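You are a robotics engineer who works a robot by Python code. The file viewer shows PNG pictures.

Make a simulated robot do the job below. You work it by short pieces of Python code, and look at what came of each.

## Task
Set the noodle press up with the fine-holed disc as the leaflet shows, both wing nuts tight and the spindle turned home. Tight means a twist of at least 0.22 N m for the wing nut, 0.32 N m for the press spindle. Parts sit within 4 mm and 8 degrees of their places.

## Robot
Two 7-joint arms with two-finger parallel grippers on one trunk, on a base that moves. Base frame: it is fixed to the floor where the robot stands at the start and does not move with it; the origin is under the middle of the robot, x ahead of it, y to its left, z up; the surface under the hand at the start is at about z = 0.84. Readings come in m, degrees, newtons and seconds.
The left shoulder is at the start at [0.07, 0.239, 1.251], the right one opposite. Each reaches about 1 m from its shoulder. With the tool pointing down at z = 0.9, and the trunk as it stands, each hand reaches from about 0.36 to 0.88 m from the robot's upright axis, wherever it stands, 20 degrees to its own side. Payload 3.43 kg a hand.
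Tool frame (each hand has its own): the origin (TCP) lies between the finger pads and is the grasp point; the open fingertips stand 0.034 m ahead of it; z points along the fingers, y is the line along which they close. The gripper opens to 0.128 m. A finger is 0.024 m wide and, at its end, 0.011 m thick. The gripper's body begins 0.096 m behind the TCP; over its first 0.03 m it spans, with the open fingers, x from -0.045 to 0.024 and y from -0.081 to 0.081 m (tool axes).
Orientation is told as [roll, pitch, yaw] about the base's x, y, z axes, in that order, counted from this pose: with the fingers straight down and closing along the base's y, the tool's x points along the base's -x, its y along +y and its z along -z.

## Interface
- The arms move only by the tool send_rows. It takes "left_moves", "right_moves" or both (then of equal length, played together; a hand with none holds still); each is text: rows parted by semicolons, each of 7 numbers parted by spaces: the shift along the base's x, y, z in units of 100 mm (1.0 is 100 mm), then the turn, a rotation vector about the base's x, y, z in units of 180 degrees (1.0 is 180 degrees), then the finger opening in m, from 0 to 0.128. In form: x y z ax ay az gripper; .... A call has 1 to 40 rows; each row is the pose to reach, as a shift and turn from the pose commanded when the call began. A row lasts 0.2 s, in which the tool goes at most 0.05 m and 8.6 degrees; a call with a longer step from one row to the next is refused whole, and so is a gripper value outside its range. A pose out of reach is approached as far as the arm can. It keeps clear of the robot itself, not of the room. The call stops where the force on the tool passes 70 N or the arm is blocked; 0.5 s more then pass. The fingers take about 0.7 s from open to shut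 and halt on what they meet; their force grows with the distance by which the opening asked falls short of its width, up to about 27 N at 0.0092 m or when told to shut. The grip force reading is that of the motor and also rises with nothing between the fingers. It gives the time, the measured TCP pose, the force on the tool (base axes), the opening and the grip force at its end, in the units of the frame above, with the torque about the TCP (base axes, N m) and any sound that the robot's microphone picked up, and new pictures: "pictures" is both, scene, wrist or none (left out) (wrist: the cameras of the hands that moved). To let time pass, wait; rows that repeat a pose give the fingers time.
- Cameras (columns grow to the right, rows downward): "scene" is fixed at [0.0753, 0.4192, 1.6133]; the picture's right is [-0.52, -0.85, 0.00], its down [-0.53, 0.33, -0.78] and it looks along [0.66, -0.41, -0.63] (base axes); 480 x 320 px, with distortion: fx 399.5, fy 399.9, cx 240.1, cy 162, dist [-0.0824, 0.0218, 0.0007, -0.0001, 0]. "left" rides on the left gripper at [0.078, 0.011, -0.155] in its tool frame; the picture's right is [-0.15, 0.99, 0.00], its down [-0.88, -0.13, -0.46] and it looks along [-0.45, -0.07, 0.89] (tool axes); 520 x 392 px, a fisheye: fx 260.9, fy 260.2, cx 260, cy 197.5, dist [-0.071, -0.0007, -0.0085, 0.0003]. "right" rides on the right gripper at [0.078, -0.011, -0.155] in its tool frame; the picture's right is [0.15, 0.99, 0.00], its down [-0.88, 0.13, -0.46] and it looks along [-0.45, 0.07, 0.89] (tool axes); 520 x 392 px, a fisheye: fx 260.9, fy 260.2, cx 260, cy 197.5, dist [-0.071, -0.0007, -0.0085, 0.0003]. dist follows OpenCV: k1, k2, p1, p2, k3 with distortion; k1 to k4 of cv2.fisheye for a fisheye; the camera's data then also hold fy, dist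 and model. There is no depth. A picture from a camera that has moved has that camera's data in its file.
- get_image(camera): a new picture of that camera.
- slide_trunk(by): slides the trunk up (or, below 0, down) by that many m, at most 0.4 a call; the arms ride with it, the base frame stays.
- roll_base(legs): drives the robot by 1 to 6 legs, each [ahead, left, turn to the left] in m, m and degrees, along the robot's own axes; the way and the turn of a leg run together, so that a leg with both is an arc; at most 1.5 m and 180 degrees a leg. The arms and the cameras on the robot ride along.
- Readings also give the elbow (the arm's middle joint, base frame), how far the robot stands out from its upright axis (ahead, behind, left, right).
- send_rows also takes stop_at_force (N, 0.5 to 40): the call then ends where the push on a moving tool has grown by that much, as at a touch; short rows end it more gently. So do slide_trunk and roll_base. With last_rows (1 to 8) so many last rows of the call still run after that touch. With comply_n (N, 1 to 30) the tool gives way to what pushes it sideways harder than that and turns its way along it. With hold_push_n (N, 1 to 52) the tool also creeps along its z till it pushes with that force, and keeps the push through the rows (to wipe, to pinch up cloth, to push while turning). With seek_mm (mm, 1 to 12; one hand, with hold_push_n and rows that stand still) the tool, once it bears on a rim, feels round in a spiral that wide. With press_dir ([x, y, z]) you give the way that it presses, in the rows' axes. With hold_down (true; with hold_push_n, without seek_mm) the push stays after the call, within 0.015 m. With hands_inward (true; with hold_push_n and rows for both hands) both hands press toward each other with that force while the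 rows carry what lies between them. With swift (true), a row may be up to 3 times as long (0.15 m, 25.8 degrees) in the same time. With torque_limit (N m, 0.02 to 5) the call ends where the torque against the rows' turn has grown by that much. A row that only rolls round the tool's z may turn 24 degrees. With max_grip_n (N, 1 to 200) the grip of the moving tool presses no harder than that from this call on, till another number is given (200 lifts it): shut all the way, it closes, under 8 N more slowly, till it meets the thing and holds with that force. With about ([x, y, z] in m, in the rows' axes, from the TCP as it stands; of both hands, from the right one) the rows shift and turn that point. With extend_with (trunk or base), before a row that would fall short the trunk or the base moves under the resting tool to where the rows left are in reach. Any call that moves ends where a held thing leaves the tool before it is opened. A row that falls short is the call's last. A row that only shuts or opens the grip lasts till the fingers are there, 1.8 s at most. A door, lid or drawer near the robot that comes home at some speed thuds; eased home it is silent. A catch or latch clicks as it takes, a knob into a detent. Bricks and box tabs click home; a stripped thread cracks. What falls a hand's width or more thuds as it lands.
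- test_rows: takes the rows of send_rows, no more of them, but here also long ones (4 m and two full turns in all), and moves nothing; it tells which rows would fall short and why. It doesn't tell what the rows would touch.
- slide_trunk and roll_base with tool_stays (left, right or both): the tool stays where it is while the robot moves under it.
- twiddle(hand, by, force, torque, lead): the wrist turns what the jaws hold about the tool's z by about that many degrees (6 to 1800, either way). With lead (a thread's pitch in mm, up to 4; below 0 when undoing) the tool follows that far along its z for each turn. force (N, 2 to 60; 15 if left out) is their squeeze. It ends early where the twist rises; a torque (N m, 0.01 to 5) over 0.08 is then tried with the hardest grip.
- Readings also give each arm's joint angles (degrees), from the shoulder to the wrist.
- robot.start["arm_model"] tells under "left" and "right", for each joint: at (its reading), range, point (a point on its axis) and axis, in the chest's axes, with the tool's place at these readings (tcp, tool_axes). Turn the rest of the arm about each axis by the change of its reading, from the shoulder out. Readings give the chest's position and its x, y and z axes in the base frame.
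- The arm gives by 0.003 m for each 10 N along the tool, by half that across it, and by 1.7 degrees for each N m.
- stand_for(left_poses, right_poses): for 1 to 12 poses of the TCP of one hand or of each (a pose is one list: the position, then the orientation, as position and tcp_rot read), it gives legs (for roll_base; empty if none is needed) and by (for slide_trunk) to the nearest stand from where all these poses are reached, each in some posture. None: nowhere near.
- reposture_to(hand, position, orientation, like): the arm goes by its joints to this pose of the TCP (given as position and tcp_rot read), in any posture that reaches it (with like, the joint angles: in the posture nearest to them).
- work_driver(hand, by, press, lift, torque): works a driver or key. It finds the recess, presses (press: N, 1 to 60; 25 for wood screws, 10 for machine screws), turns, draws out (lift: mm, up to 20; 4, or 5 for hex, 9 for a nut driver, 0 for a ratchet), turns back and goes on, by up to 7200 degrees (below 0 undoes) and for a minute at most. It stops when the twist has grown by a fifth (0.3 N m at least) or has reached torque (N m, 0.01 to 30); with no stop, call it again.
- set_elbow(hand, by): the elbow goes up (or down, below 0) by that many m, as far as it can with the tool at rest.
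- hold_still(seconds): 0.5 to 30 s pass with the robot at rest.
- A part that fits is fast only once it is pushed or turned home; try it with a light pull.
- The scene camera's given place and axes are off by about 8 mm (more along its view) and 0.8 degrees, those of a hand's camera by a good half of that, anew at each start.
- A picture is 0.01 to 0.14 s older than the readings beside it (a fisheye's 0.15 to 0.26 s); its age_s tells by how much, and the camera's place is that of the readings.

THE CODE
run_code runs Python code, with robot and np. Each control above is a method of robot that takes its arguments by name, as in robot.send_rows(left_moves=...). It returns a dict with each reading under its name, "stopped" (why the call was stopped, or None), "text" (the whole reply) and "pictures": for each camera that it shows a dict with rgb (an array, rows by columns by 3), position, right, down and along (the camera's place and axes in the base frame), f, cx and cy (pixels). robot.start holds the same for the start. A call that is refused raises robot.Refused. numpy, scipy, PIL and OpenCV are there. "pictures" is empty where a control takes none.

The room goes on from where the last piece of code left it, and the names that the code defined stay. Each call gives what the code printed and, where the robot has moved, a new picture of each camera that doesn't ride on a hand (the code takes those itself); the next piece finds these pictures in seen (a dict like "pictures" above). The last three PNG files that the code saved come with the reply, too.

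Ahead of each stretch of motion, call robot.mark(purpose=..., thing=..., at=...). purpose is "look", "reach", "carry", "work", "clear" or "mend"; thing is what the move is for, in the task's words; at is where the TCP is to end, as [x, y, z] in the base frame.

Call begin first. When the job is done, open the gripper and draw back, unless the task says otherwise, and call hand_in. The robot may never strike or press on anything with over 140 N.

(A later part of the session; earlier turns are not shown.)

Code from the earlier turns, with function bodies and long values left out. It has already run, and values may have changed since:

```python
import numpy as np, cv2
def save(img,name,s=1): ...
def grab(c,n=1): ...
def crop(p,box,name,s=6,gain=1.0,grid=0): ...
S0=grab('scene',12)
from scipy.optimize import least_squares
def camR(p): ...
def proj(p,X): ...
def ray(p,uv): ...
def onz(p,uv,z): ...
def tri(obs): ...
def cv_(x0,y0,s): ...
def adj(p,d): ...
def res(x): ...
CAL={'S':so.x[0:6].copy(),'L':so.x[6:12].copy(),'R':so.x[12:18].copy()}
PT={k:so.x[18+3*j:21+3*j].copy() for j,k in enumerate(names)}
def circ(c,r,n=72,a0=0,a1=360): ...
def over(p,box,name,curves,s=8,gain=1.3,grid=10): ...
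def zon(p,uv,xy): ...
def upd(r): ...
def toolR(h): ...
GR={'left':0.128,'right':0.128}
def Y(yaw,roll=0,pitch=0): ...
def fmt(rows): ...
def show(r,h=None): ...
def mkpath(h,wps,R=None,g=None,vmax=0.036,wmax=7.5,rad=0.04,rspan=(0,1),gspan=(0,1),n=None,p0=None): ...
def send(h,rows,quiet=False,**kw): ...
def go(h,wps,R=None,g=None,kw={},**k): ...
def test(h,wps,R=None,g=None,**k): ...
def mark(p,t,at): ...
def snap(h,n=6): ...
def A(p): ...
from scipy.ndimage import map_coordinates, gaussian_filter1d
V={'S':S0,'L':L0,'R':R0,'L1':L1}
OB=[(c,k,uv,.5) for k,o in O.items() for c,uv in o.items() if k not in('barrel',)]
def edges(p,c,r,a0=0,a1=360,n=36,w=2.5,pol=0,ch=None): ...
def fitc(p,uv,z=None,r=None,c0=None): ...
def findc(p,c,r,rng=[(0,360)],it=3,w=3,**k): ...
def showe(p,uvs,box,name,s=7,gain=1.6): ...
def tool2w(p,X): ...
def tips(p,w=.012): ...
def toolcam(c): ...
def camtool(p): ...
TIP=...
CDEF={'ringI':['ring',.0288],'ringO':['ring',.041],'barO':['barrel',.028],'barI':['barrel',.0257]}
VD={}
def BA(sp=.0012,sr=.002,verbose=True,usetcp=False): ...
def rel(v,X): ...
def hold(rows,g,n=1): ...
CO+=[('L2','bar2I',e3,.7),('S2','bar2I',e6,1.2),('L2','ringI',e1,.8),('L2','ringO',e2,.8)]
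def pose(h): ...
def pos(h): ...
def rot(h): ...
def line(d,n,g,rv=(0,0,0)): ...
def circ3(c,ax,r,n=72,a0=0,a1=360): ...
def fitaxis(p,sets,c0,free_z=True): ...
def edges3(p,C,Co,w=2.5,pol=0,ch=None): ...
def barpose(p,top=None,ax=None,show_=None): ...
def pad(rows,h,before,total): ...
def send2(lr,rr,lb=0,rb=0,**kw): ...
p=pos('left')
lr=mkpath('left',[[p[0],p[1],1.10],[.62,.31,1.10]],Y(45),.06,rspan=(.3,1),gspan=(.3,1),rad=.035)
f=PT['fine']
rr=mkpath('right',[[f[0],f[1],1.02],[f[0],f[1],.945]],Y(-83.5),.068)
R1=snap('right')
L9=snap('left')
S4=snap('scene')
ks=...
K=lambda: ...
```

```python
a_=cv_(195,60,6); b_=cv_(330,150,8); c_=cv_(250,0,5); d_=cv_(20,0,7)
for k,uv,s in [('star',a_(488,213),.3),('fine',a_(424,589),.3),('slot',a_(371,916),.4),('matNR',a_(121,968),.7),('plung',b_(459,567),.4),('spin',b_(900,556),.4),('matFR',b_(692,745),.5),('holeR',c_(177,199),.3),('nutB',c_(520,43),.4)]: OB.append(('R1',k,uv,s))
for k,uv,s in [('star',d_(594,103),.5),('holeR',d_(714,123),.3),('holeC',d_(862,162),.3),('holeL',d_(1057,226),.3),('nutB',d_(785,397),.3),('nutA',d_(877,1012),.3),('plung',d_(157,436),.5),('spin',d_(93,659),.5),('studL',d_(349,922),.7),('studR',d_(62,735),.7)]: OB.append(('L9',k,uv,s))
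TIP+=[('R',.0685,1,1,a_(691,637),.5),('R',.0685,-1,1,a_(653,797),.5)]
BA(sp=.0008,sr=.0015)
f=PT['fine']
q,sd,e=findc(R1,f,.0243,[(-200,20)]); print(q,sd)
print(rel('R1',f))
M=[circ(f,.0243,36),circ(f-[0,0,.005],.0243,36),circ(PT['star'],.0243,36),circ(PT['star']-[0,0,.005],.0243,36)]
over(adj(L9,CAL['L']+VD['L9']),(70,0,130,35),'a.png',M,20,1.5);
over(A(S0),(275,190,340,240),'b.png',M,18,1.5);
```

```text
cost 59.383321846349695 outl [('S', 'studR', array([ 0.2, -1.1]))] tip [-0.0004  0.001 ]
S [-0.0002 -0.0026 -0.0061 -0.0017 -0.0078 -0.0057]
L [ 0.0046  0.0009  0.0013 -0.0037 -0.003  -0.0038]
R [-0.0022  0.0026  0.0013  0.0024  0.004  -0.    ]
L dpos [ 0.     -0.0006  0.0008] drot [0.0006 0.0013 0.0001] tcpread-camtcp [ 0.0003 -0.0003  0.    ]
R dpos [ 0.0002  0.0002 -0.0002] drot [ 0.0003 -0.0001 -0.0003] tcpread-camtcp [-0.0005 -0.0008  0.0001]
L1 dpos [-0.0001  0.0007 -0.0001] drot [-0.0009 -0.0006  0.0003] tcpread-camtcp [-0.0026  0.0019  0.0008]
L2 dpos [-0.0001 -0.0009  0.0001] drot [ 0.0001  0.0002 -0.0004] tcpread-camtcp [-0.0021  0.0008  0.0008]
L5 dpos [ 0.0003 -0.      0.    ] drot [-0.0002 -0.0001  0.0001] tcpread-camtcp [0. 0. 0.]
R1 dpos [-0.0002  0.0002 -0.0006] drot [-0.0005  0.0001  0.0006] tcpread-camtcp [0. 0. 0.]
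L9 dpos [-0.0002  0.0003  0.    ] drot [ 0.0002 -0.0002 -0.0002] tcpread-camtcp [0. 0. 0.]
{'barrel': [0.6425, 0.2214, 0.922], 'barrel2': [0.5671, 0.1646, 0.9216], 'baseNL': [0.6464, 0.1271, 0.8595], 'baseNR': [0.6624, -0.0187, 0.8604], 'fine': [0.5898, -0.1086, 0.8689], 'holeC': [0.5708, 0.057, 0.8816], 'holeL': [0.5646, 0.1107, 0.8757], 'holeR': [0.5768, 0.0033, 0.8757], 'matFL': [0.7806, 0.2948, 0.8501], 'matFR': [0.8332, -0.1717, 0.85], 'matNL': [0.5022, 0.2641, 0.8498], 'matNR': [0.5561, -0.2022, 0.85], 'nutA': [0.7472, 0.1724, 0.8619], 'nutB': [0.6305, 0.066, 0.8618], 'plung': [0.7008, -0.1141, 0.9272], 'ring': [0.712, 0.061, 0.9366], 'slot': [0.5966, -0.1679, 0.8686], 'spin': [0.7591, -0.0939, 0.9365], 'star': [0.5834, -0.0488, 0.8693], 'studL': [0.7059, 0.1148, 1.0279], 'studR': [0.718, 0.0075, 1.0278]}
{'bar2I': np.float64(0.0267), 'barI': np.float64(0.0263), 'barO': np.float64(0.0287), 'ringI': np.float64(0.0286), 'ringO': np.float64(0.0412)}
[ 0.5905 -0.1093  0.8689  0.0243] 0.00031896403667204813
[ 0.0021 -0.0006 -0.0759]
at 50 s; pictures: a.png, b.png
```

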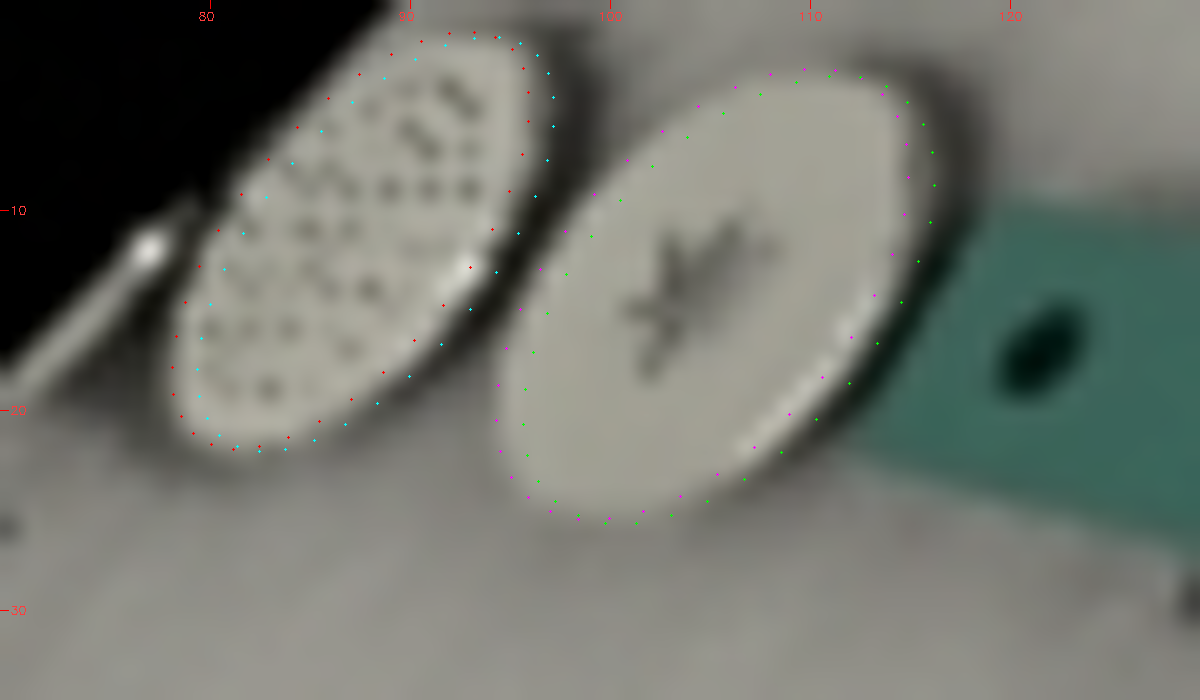

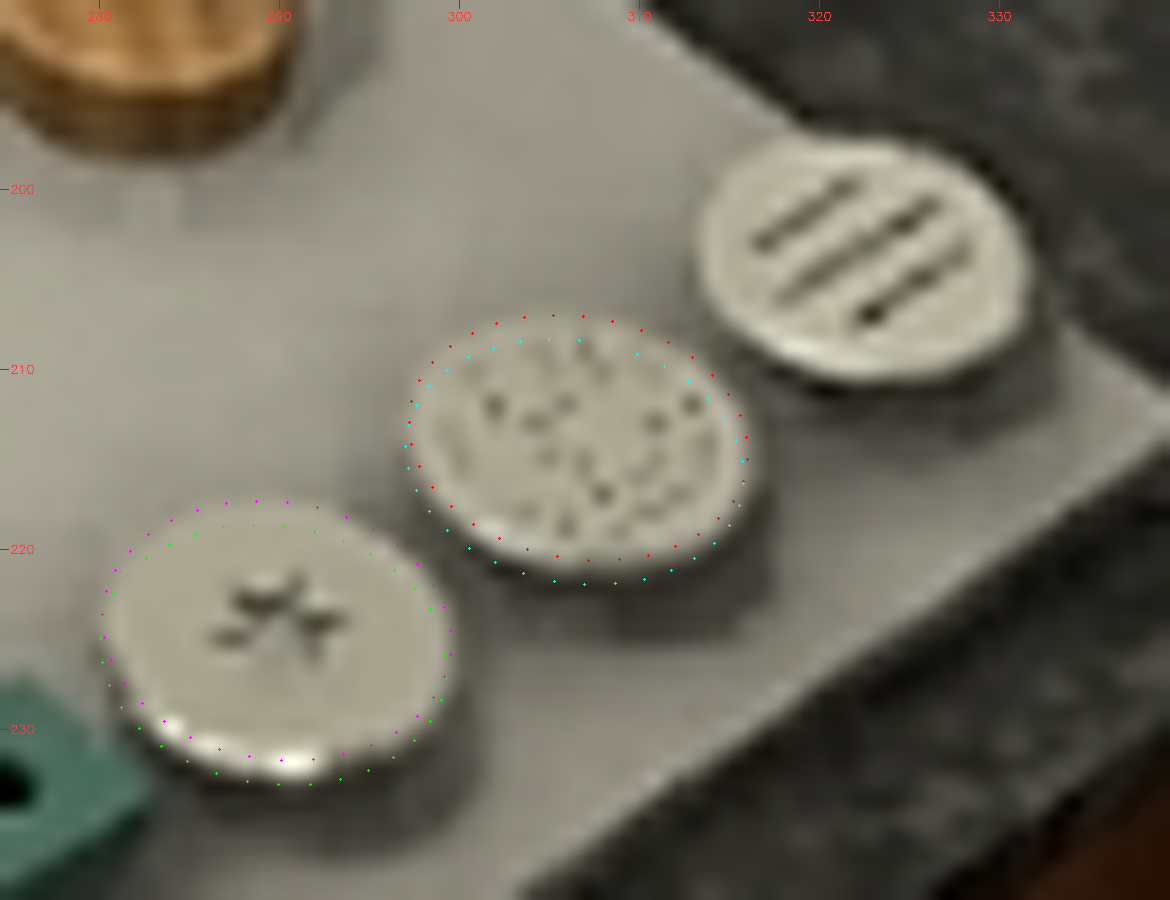

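```python
p=pos('right'); d=rel('R1',PT['fine']); t=p+d+[0,0,.034-.0055]
mark('reach','fine-holed disc',t)
r=go('right',[[t[0],t[1],p[2]-.015],t],Y(-83.5),.062,vmax=.015)
R2=snap('right'); print(R2['tp'],t)
def blob(p,X,rad,dark=True,it=4,pa=None):
    """centroid of the dark spot near the projection of X; rad in m"""
    pa=A(p) if pa is None else pa; u=proj(pa,X)[0]; rp=rad*p['f']/np.linalg.norm(np.array(X)-pa['position'])
    im=p['rgb'].astype(float).mean(2)
    g=np.arange(-rp,rp+.01,.25); gx,gy=np.meshgrid(g,g); m=np.hypot(gx,gy)<=rp; gx,gy=gx[m],gy[m]
    for i in range(it):
        v=map_coordinates(im,[u[1]+gy,u[0]+gx],order=1); v=v if dark else -v
        hi=np.median(v[np.hypot(gx,gy)>.8*rp]); lo=v.min(); w=np.clip((hi-v)/(hi-lo+1e-6)*4-1,0,1)
        u=u+[np.sum(w*gx)/w.sum(),np.sum(w*gy)/w.sum()]
    return u
def locate(p,obs,sp=.001,sr=.0015):
    X=np.array([o[0] for o in obs]); U=np.array([o[1] for o in obs])
    s=least_squares(lambda d:np.r_[((proj(adj(p,CAL[p['cam']]+d),X)-U)/.35).ravel(),d[:3]/sp,d[3:]/sr],np.zeros(6),x_scale=.001,loss='soft_l1')
    q=adj(p,s.x); q['tp'],q['tR']=camtool(q); print('located',q['tp'],'shift',q['tp']-p['tp'],'res',(s.fun[:-6]*.35).round(1)); return q
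obs=[(PT['star'],blob(R2,PT['star'],.015)),(PT['holeR'],blob(R2,PT['holeR'],.008)),(PT['fine'],blob(R2,PT['fine'],.003))]
R2=locate(R2,obs); print((PT['fine']-R2['tp'])@R2['tR'])
over(A(R2),(195,60,345,245),'a.png',K()+tips(R2),6,1.3);
```

```text
t 51.8 stopped: None
  right position=[0.589, -0.108, 0.899] tcp_rot=[-0.1, -0.1, -83.4] wrist_force=[-0.4, 0.5, 0.2] moment=[-0.02, 0.01, 0.0] opening=0.0626 grasp_force=0.1 joint angles=[88.1, 27.7, -105.0, 100.9, -95.1, 74.8, -22.4]
   right joints allow a turn about the tool's z of [190.0, -150.0]
[ 0.5889 -0.1066  0.8981] [ 0.5901 -0.1089  0.8981]
located [ 0.5893 -0.1086  0.8991] shift [ 0.0005 -0.002   0.001 ] res [ 0.4  0.1 -0.1 -0.  -0.2  0. ]
[0.     0.0005 0.0302]
at 52 s; pictures: scene, a.png
```

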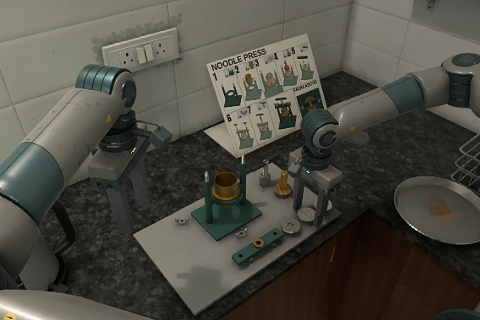

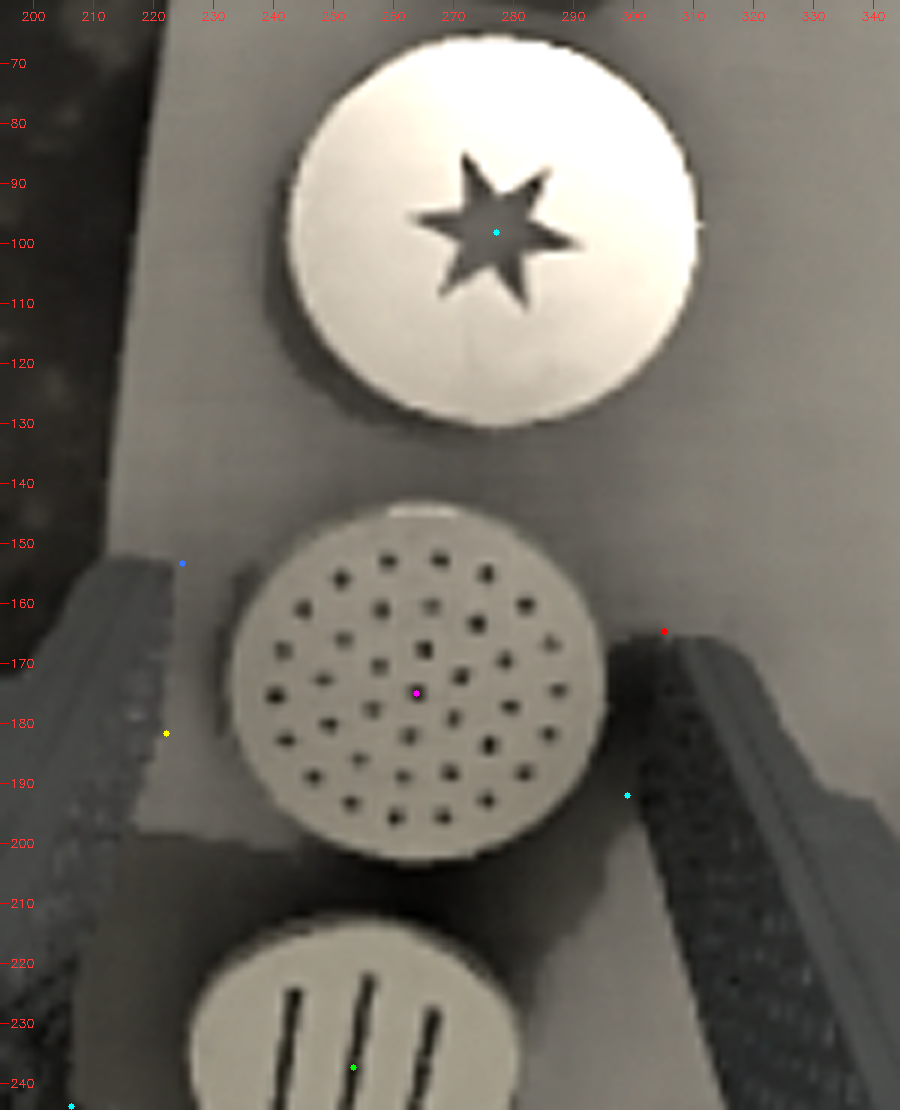

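```python
rows=np.array([[.003,0,-.015,0,0,0,.056],[.003,0,-.015,0,0,0,.051],[.003,0,-.015,0,0,0,.042]])
r=send('right',rows)
R3=snap('right')
obs=[(PT['star'],blob(R3,PT['star'],.015)),(PT['holeR'],blob(R3,PT['holeR'],.008)),(PT['fine'],blob(R3,PT['fine'],.003))]
R3=locate(R3,obs); hd=(PT['fine']-R3['tp'])@R3['tR']; print(hd)
over(A(R3),(195,110,345,245),'a.png',K()+tips(R3),6,1.3);
S5=snap('scene');crop(S5,(275,180,340,240),'b.png',14,1.5,10);
```

```text
t 52.5 stopped: None
  right position=[0.5896, -0.1079, 0.8968] tcp_rot=[-0.1, -0.2, -83.4] wrist_force=[-0.3, 0.9, 0.8] moment=[-0.01, -0.02, 0.01] opening=0.0486 grasp_force=18.5 joint angles=[88.0, 27.7, -105.1, 100.8, -95.2, 74.7, -22.5]
   left_mean force [0.04, -0.63, -0.56]
   right_mean force [-0.24, 0.34, 0.62]
   right joints allow a turn about the tool's z of [190.0, -150.0]
located [ 0.5887 -0.1087  0.8963] shift [-0.0002 -0.0006 -0.0004] res [-0.1 -0.  -0.4  0.   1.8  0. ]
[0.0001 0.0012 0.0273]
at 53 s; pictures: scene, a.png, b.png
```

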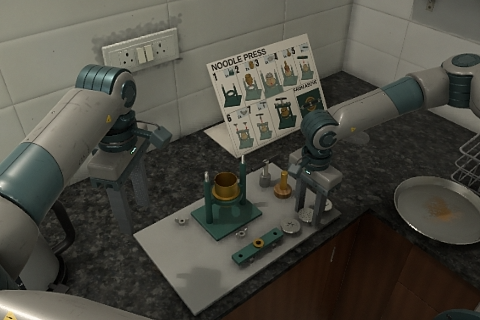

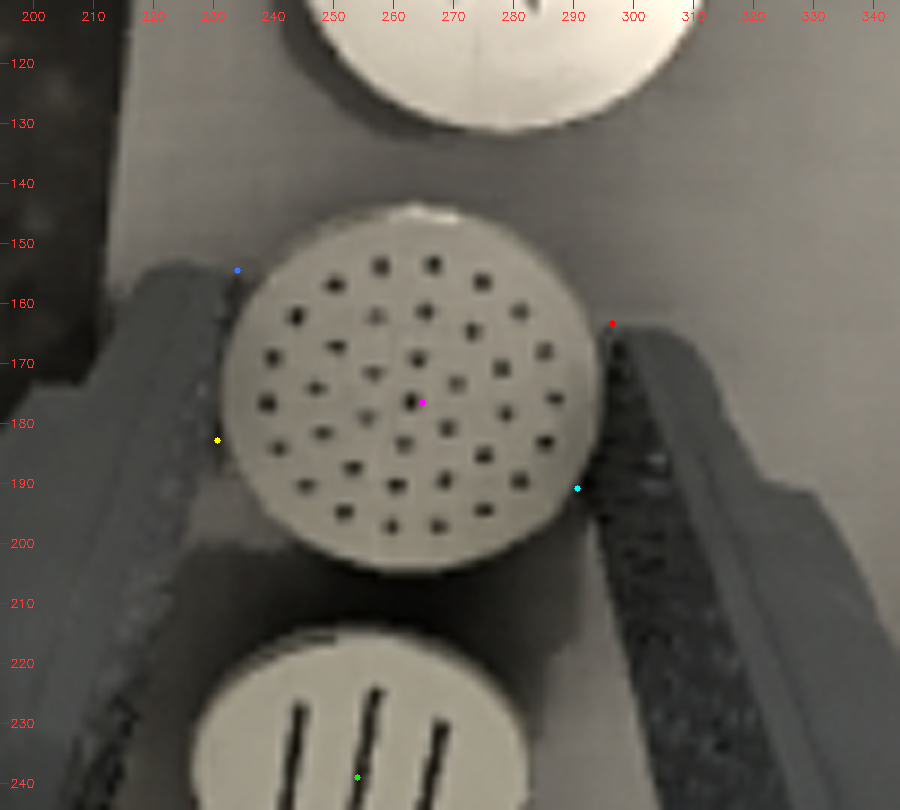

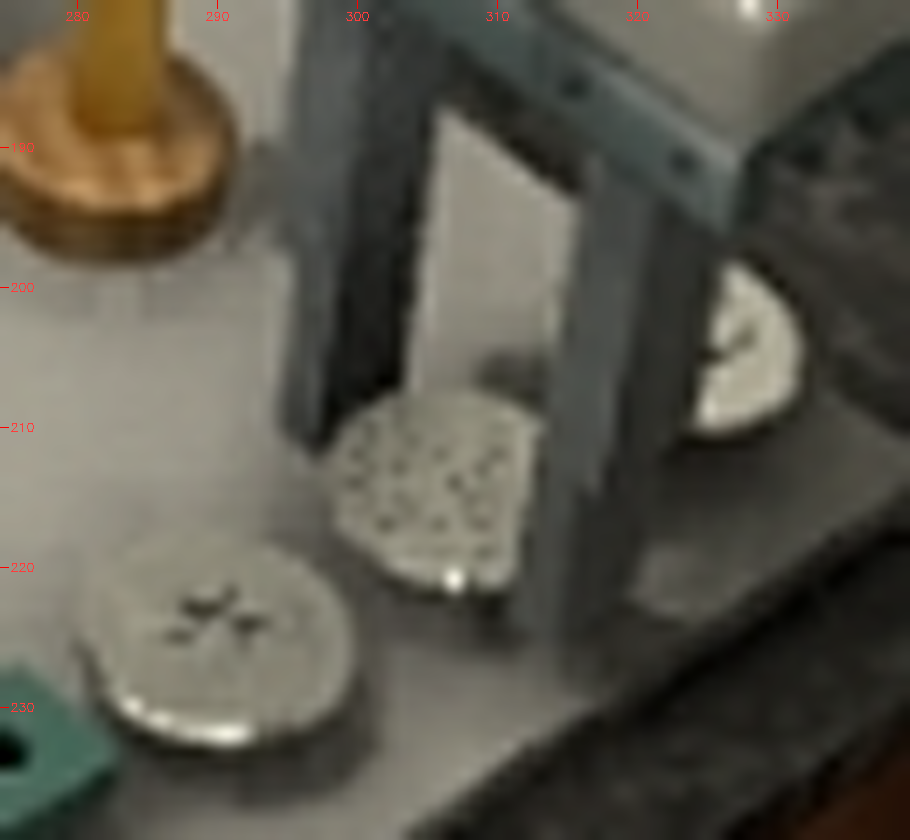

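```python
p=pos('right'); c=PT['ring']
mark('carry','fine-holed disc',[c[0],c[1],1.011])
r=go('right',[[p[0],p[1],.99],[.63,.052,1.05],[c[0],c[1],1.05],[c[0],c[1],1.022]],Y(-83.5),vmax=.03)
R4=snap('right'); print(R4['tp'])
BT=np.array([c[0],c[1],.9765])
over(A(R4),(190,90,340,275),'a.png',K()+[circ(BT,.0287)],6,1.3);
L10=snap('left'); crop(L10,(20,60,130,160),'b.png',9,1.6,10)
S5=snap('scene');crop(S5,(195,145,260,215),'c.png',12,1.5,10);
```

```text
t 56.5 stopped: None
  right position=[0.711, 0.0598, 1.0209] tcp_rot=[0.1, 0.2, -83.5] wrist_force=[0.8, -0.5, -0.2] moment=[0.0, 0.01, 0.01] opening=0.0486 grasp_force=18.4 joint angles=[94.4, 0.0, -97.1, 58.0, -82.7, 85.9, -39.1]
   right joints allow a turn about the tool's z of [210.0, -130.0]
[0.7117 0.061  1.0206]
at 57 s; pictures: scene, a.png, b.png, c.png
```

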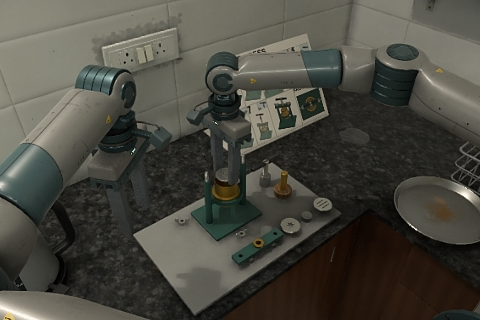

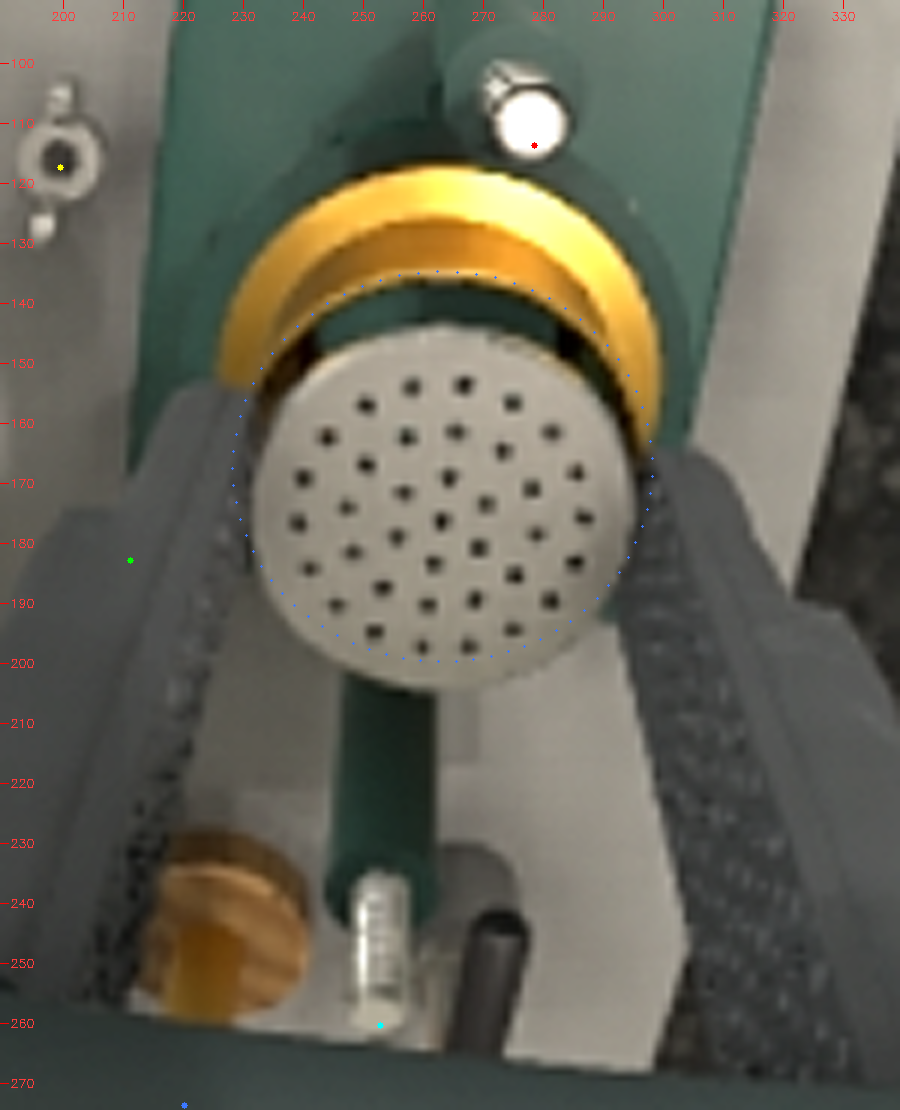

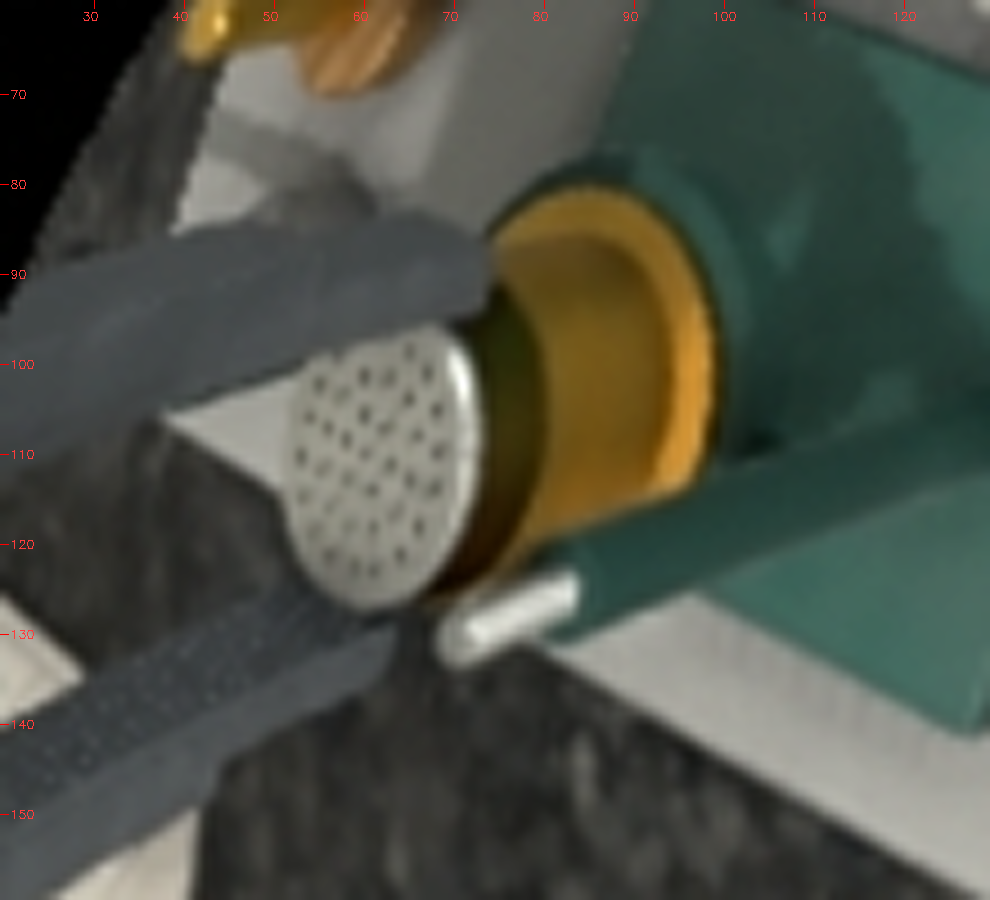

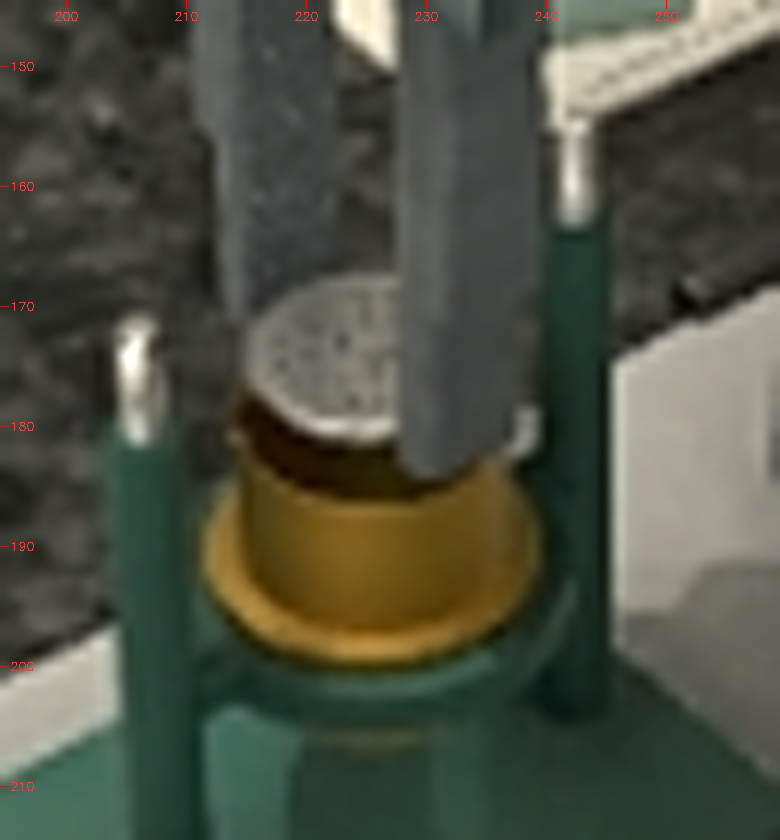

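```python
a_=cv_(190,90,6)
V['R4']=R4
for k,uv,s in [('studL',a_(531,123),.4),('studR',a_(379,1017),.6),('nutB',a_(59,159),.3)]: OB.append(('R4',k,uv,s))
for k,rad in [('holeL',.008),('holeR',.008),('holeC',.010),('nutA',.006)]:
    uv=blob(R4,PT[k],rad); print(k,uv,uv-proj(A(R4),PT[k])[0]); OB.append(('R4',k,uv,.4))
q,sd,e=findc(L9,BT,.0267,pol=1,w=2); print(q,sd); CO.append(('L9','btI',e,.7))
V['S4']=S4
q,sd,e=findc(S4,BT,.0267,pol=1,w=1.5); print(q,sd); CO.append(('S4','btI',e,1.2))
q,sd,e=findc(R4,BT,.0267,[(20,160)],pol=1,w=2,it=1); print(q,sd); CO.append(('R4','btI',e,.7))
CDEF['btI']=['BT',.0267]; PT['BT']=BT
BA(sp=.0009,sr=.0015,verbose=False)
print({k:PT[k] for k in('BT','ring','studL','studR')},CAL['R'])
t4,Rr=camtool(adj(R4,VD['R4']))
u=blob(R4,R4['tp']+R4['tR']@[0,0,.0275],.003); dc=onz(adj(R4,VD['R4']+CAL['R']),u,t4[2]-.0275); print('tcp',t4,'disc',dc)
print('disc tri',tri([(adj(R4,VD['R4']+CAL['R']),u),(adj(L10,VD['L9']+CAL['L']),cv_(20,60,9)(368,452))]))
```

```text
holeL [154.3917  75.1021] [-0.2877 -1.1143]
holeR [150.0812 157.0127] [-0.3347 -1.2401]
holeC [149.1879 117.8957] [-0.4012 -1.0411]
nutA [315.0593  59.2044] [-0.0326 -1.4367]
[0.7124 0.0595 0.9765 0.026 ] 0.00041322150968547044
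[0.7116 0.0609 0.9765 0.0257] 0.0006671243702054684
[0.7115 0.0619 0.9765 0.0269] 0.00013390200171223122
cost 68.77054089046426 outl [] tip [-0.0004  0.0008]
{'BT': array([0.7118, 0.0615, 0.9768]), 'ring': array([0.7119, 0.0613, 0.9362]), 'studL': array([0.7057, 0.1152, 1.0274]), 'studR': array([0.718 , 0.0079, 1.0274])} [-0.0021  0.0028  0.0021  0.0012  0.004  -0.0001]
tcp [0.7122 0.0597 1.0203] disc [0.7123 0.0596 0.9928]
disc tri [0.7126 0.0591 0.9912]
at 57 s; pictures: none, as the robot has not moved
```

```python
rows=line([-.0005,.0019,-.0082],3,GR['right']); rows[:,:2]=rows[-1,:2]
r=send('right',rows,stop_at_force=4)
LM={'holeL':.008,'holeR':.008,'holeC':.010,'nutA':.006,'nutB':.006}
def loc(p,keys,extra=[]):
    return locate(p,[(PT[k],blob(p,PT[k],LM[k])) for k in keys]+extra)
R5=snap('right'); R5=loc(R5,list(LM))
R5=loc(R5,list(LM),[(PT['studL'],blob(R5,PT['studL'],.0042,dark=False))])
u=blob(R5,R5['tp']+R5['tR']@[0,0,.0275],.003); dc=onz(A(R5),u,R5['tp'][2]-.0275); print('disc',dc,dc-PT['BT'])
over(A(R5),(190,90,340,275),'a.png',K()+[circ(PT['BT'],.0267)],6,1.3);
L10=snap('left'); crop(L10,(20,60,130,160),'b.png',9,1.6,10);
```

```text
t 57.6 stopped: None
  right position=[0.7125, 0.0647, 1.0114] tcp_rot=[0.1, 0.2, -83.4] wrist_force=[0.3, 0.2, -1.1] moment=[0.0, 0.01, -0.03] opening=0.0486 grasp_force=18.4 joint angles=[93.8, -0.4, -97.4, 57.5, -83.0, 85.4, -39.2]
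   right joints allow a turn about the tool's z of [210.0, -130.0]
located [0.7119 0.0625 1.013 ] shift [-0.0006 -0.0001  0.0003] res [-0.1 -0.1 -0.2  0.2  0.1 -0.2 -0.   0.2  0.1 -0.1]
located [0.712  0.0626 1.0132] shift [0.0002 0.0001 0.0002] res [-0.1  0.  -0.2  0.2  0.1 -0.2 -0.2  0.2  0.1 -0.1  0.1 -0. ]
disc [0.712  0.0625 0.9857] [0.0003 0.001  0.0089]
at 58 s; pictures: scene, a.png, b.png
```

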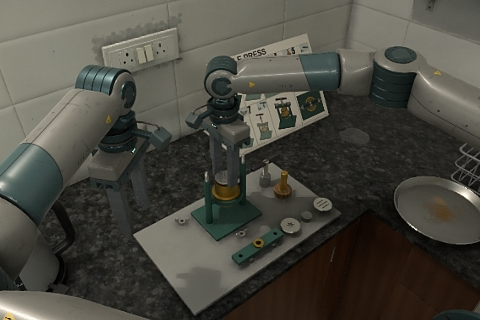

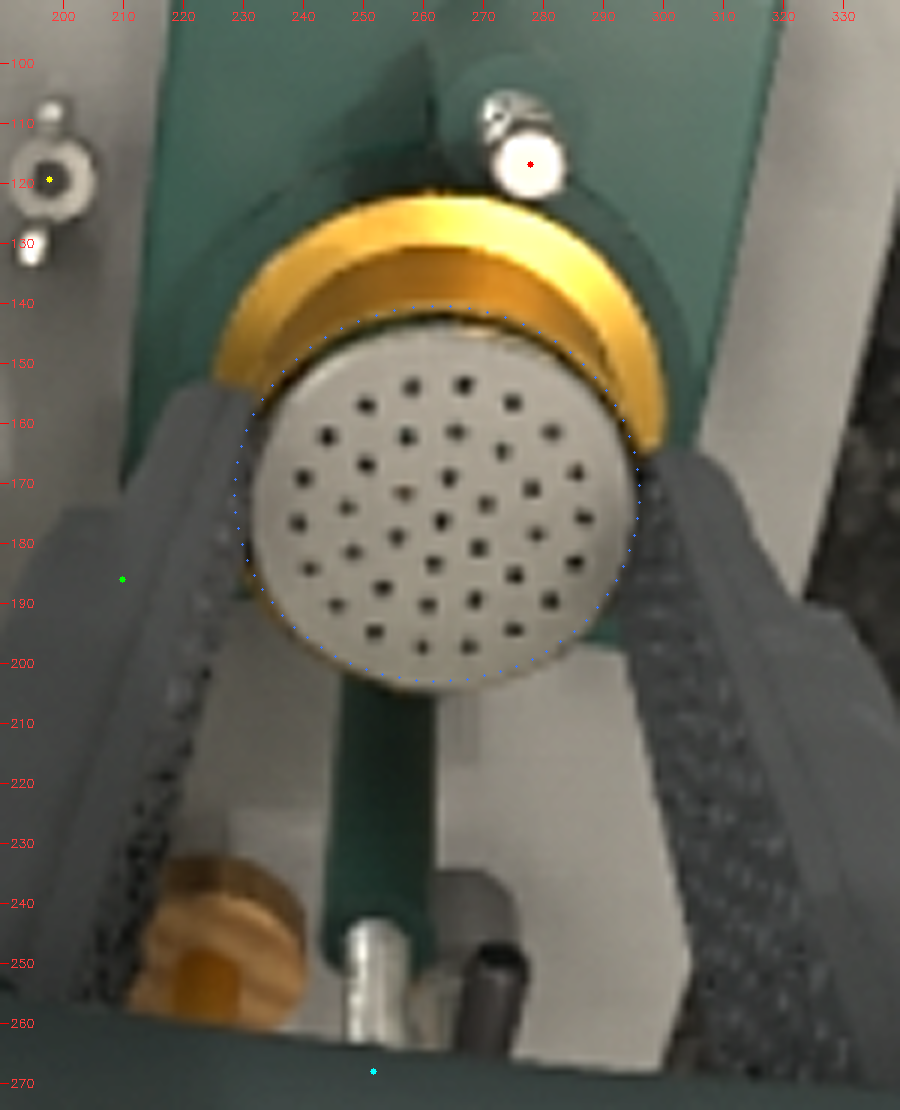

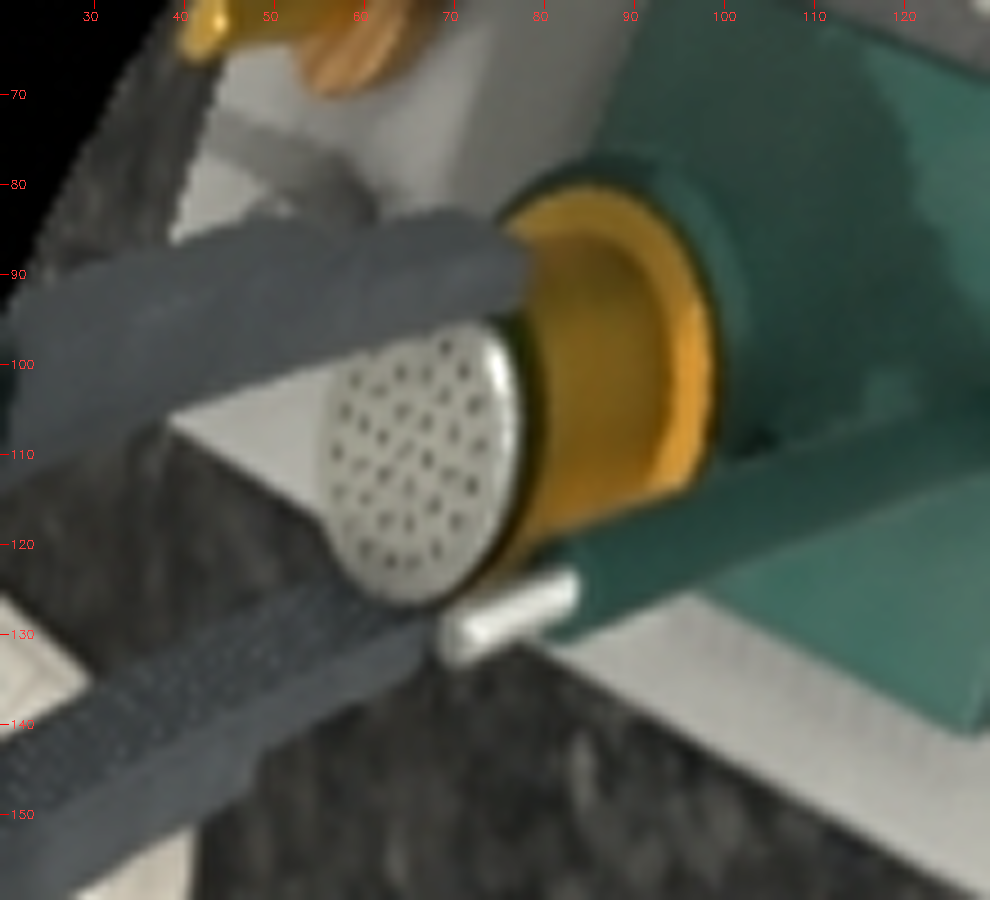

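```python
r=send('right',line([-.0003,-.0008,-.0015],1,GR['right']))
R5=snap('right'); R5=loc(R5,list(LM))
R5=loc(R5,list(LM),[(PT['studL'],blob(R5,PT['studL'],.0042,dark=False))])
u=blob(R5,R5['tp']+R5['tR']@[0,0,.0275],.003); dc=onz(A(R5),u,R5['tp'][2]-.0275); print('disc',dc,dc-PT['BT'])
over(A(R5),(210,100,320,230),'a.png',K()+[circ(PT['BT'],.0267)],7,1.3);
```

```text
t 58.4 stopped: None
  right position=[0.713, 0.063, 1.0105] tcp_rot=[0.1, 0.2, -83.4] wrist_force=[-0.3, 0.5, -0.6] moment=[0.03, -0.06, 0.03] opening=0.0486 grasp_force=18.3 joint angles=[93.7, -0.3, -97.4, 57.6, -83.1, 85.3, -39.2]
   right joints allow a turn about the tool's z of [210.0, -130.0]
located [0.712  0.0625 1.0106] shift [-0.0001  0.0002  0.0008] res [-0.1 -0.  -0.2  0.4 -0.  -0.1  0.   0.1  0.2 -0.3]
located [0.7123 0.0628 1.011 ] shift [0.0003 0.0003 0.0004] res [-0.1  0.1 -0.2  0.3 -0.  -0.1 -0.2  0.2  0.2 -0.2  0.2 -0.1]
disc [0.7123 0.0627 0.9835] [0.0005 0.0013 0.0067]
at 58 s; pictures: scene, a.png
```

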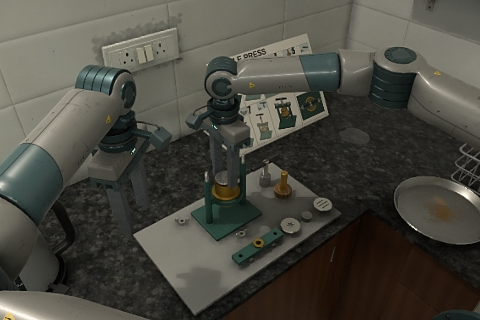

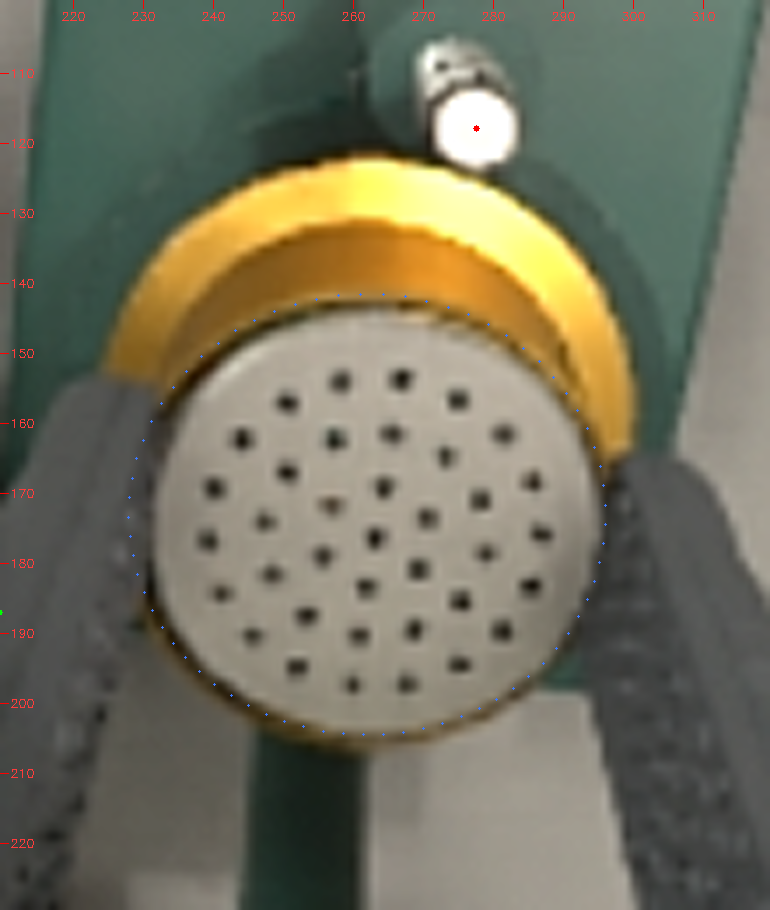

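```python
r=send('right',line([-.0005,-.0012,0.0],1,GR['right']))
R5=snap('right'); R5=loc(R5,list(LM))
R5=loc(R5,list(LM),[(PT['studL'],blob(R5,PT['studL'],.0042,dark=False))])
u=blob(R5,R5['tp']+R5['tR']@[0,0,.0275],.003); dc=onz(A(R5),u,R5['tp'][2]-.0275); print('disc',dc,dc-PT['BT'])
over(A(R5),(210,100,320,230),'a.png',K()+[circ(PT['BT'],.0267)],7,1.3);
```

```text
t 58.9 stopped: None
  right position=[0.7124, 0.0615, 1.0118] tcp_rot=[0.1, 0.2, -83.4] wrist_force=[-0.1, 0.5, -0.5] moment=[0.01, -0.03, -0.01] opening=0.0486 grasp_force=18.6 joint angles=[93.7, 0.0, -97.4, 58.1, -83.1, 85.3, -38.9]
   right joints allow a turn about the tool's z of [210.0, -130.0]
located [0.7123 0.0625 1.011 ] shift [ 0.0012  0.0006 -0.0017] res [-0.1 -0.   0.1  0.   0.  -0.1 -0.1  0.4  0.2 -0.2]
located [0.7125 0.0623 1.0109] shift [ 0.0003 -0.0002 -0.0001] res [-0.2 -0.   0.  -0.  -0.  -0.2 -0.3  0.2  0.1 -0.3  0.2  0.2]
disc [0.7125 0.0622 0.9834] [0.0008 0.0007 0.0066]
at 59 s; pictures: scene, a.png
```

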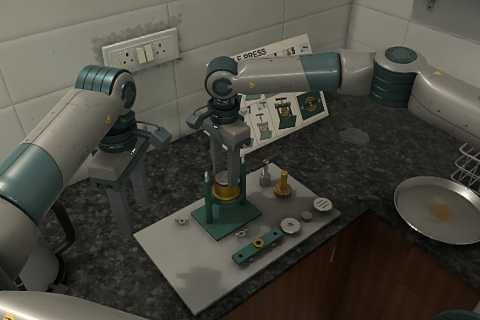

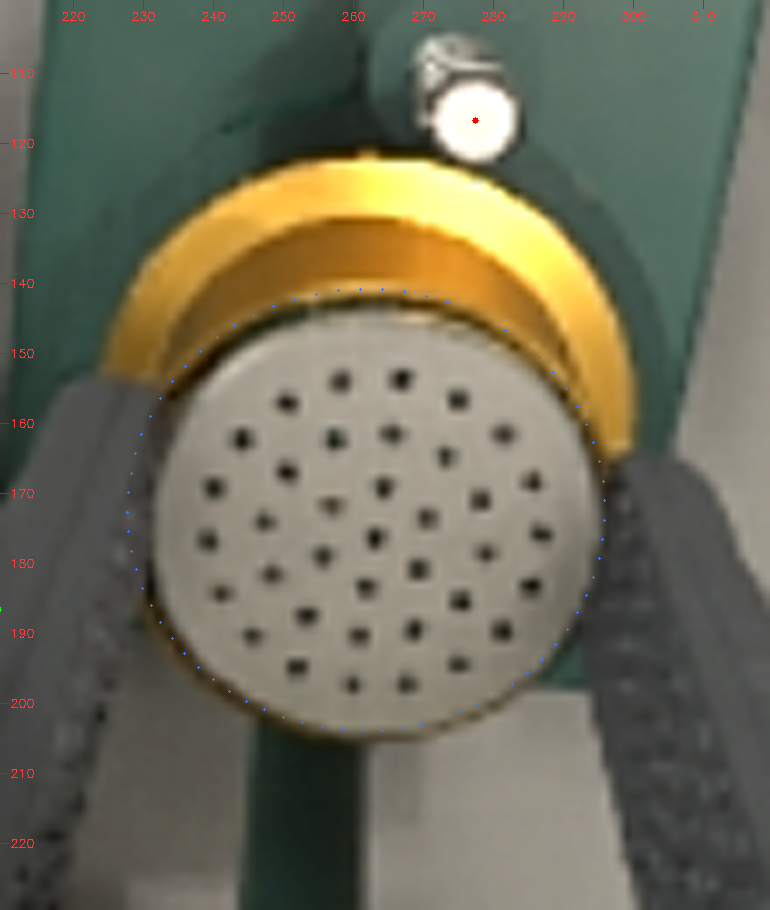

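```python
r=send('right',line([-.0011,-.0006,0.0002],1,GR['right']))
R5=snap('right'); R5=loc(R5,list(LM))
R5=loc(R5,list(LM),[(PT['studL'],blob(R5,PT['studL'],.0042,dark=False))])
u=blob(R5,R5['tp']+R5['tR']@[0,0,.0275],.003); dc=onz(A(R5),u,R5['tp'][2]-.0275); print('disc',dc,dc-PT['BT'])
over(A(R5),(210,100,320,230),'a.png',K()+[circ(PT['BT'],.0267)],7,1.3);
```

```text
t 60.1 stopped: None
  right position=[0.71, 0.0602, 1.0127] tcp_rot=[0.1, 0.2, -83.4] wrist_force=[-0.1, 0.1, -1.5] moment=[0.03, -0.02, -0.01] opening=0.0486 grasp_force=19.0 joint angles=[93.8, 0.4, -97.4, 58.8, -83.1, 85.3, -38.7]
   right joints allow a turn about the tool's z of [210.0, -130.0]
located [0.7108 0.0597 1.0118] shift [ 0.0009  0.0013 -0.0014] res [ 0.   0.   0.3  0.1 -0.  -0.1 -0.1  0.1  0.  -0.2]
located [0.711  0.0599 1.0117] shift [ 0.0002  0.0002 -0.0001] res [-0.   0.1  0.2  0.1 -0.1 -0.1 -0.2  0.2 -0.1 -0.1  0.1 -0.1]
disc [0.711  0.0598 0.9842] [-0.0007 -0.0016  0.0074]
at 60 s; pictures: scene, a.png
```

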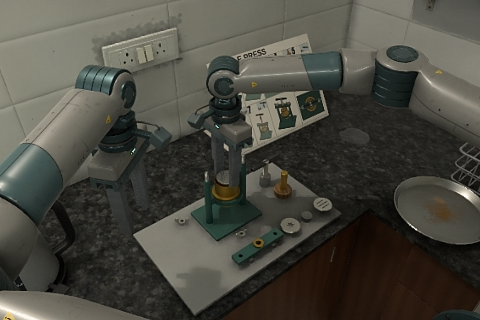

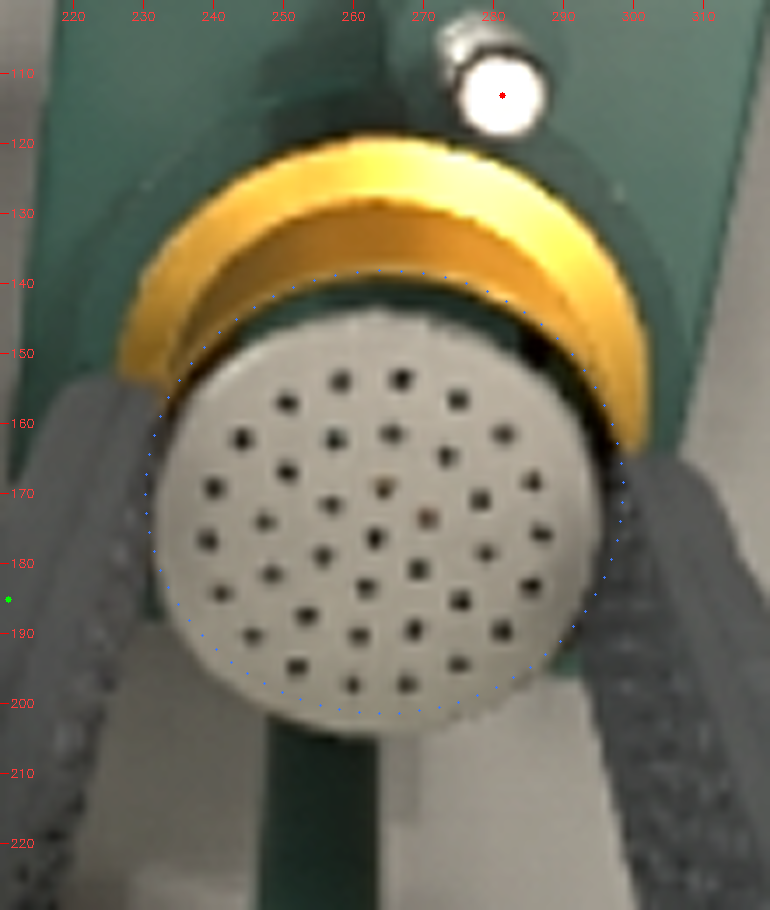

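```python
def discoff():
    global R5
    R5=snap('right'); R5=loc(R5,list(LM))
    R5=loc(R5,list(LM),[(PT['studL'],blob(R5,PT['studL'],.0042,dark=False))])
    u=blob(R5,R5['tp']+R5['tR']@[0,0,.0275],.003); dc=onz(A(R5),u,R5['tp'][2]-.0275); print('disc',dc,dc-PT['BT'])
    over(A(R5),(210,100,320,230),'a.png',K()+[circ(PT['BT'],.0267)],7,1.3); return dc-PT['BT']
r=send('right',line([.0006,.0013,0.0],2,GR['right']))
discoff();
```

```text
t 60.7 stopped: None
  right position=[0.7108, 0.061, 1.0124] tcp_rot=[0.1, 0.2, -83.5] wrist_force=[0.5, -0.2, -0.7] moment=[-0.02, -0.02, -0.02] opening=0.0486 grasp_force=18.5 joint angles=[93.8, 0.1, -97.4, 58.3, -83.1, 85.4, -38.9]
   right joints allow a turn about the tool's z of [210.0, -130.0]
located [0.7111 0.0602 1.012 ] shift [ 0.0001 -0.0001 -0.0012] res [ 0.  -0.   0.3 -0.  -0.  -0.1 -0.1  0.3 -0.1 -0.1]
located [0.7114 0.0602 1.012 ] shift [ 0.0003  0.     -0.    ] res [-0.1  0.   0.2 -0.1 -0.1 -0.1 -0.3  0.2 -0.3 -0.1  0.3  0. ]
disc [0.7115 0.0602 0.9845] [-0.0003 -0.0013  0.0078]
at 61 s; pictures: scene, a.png
```

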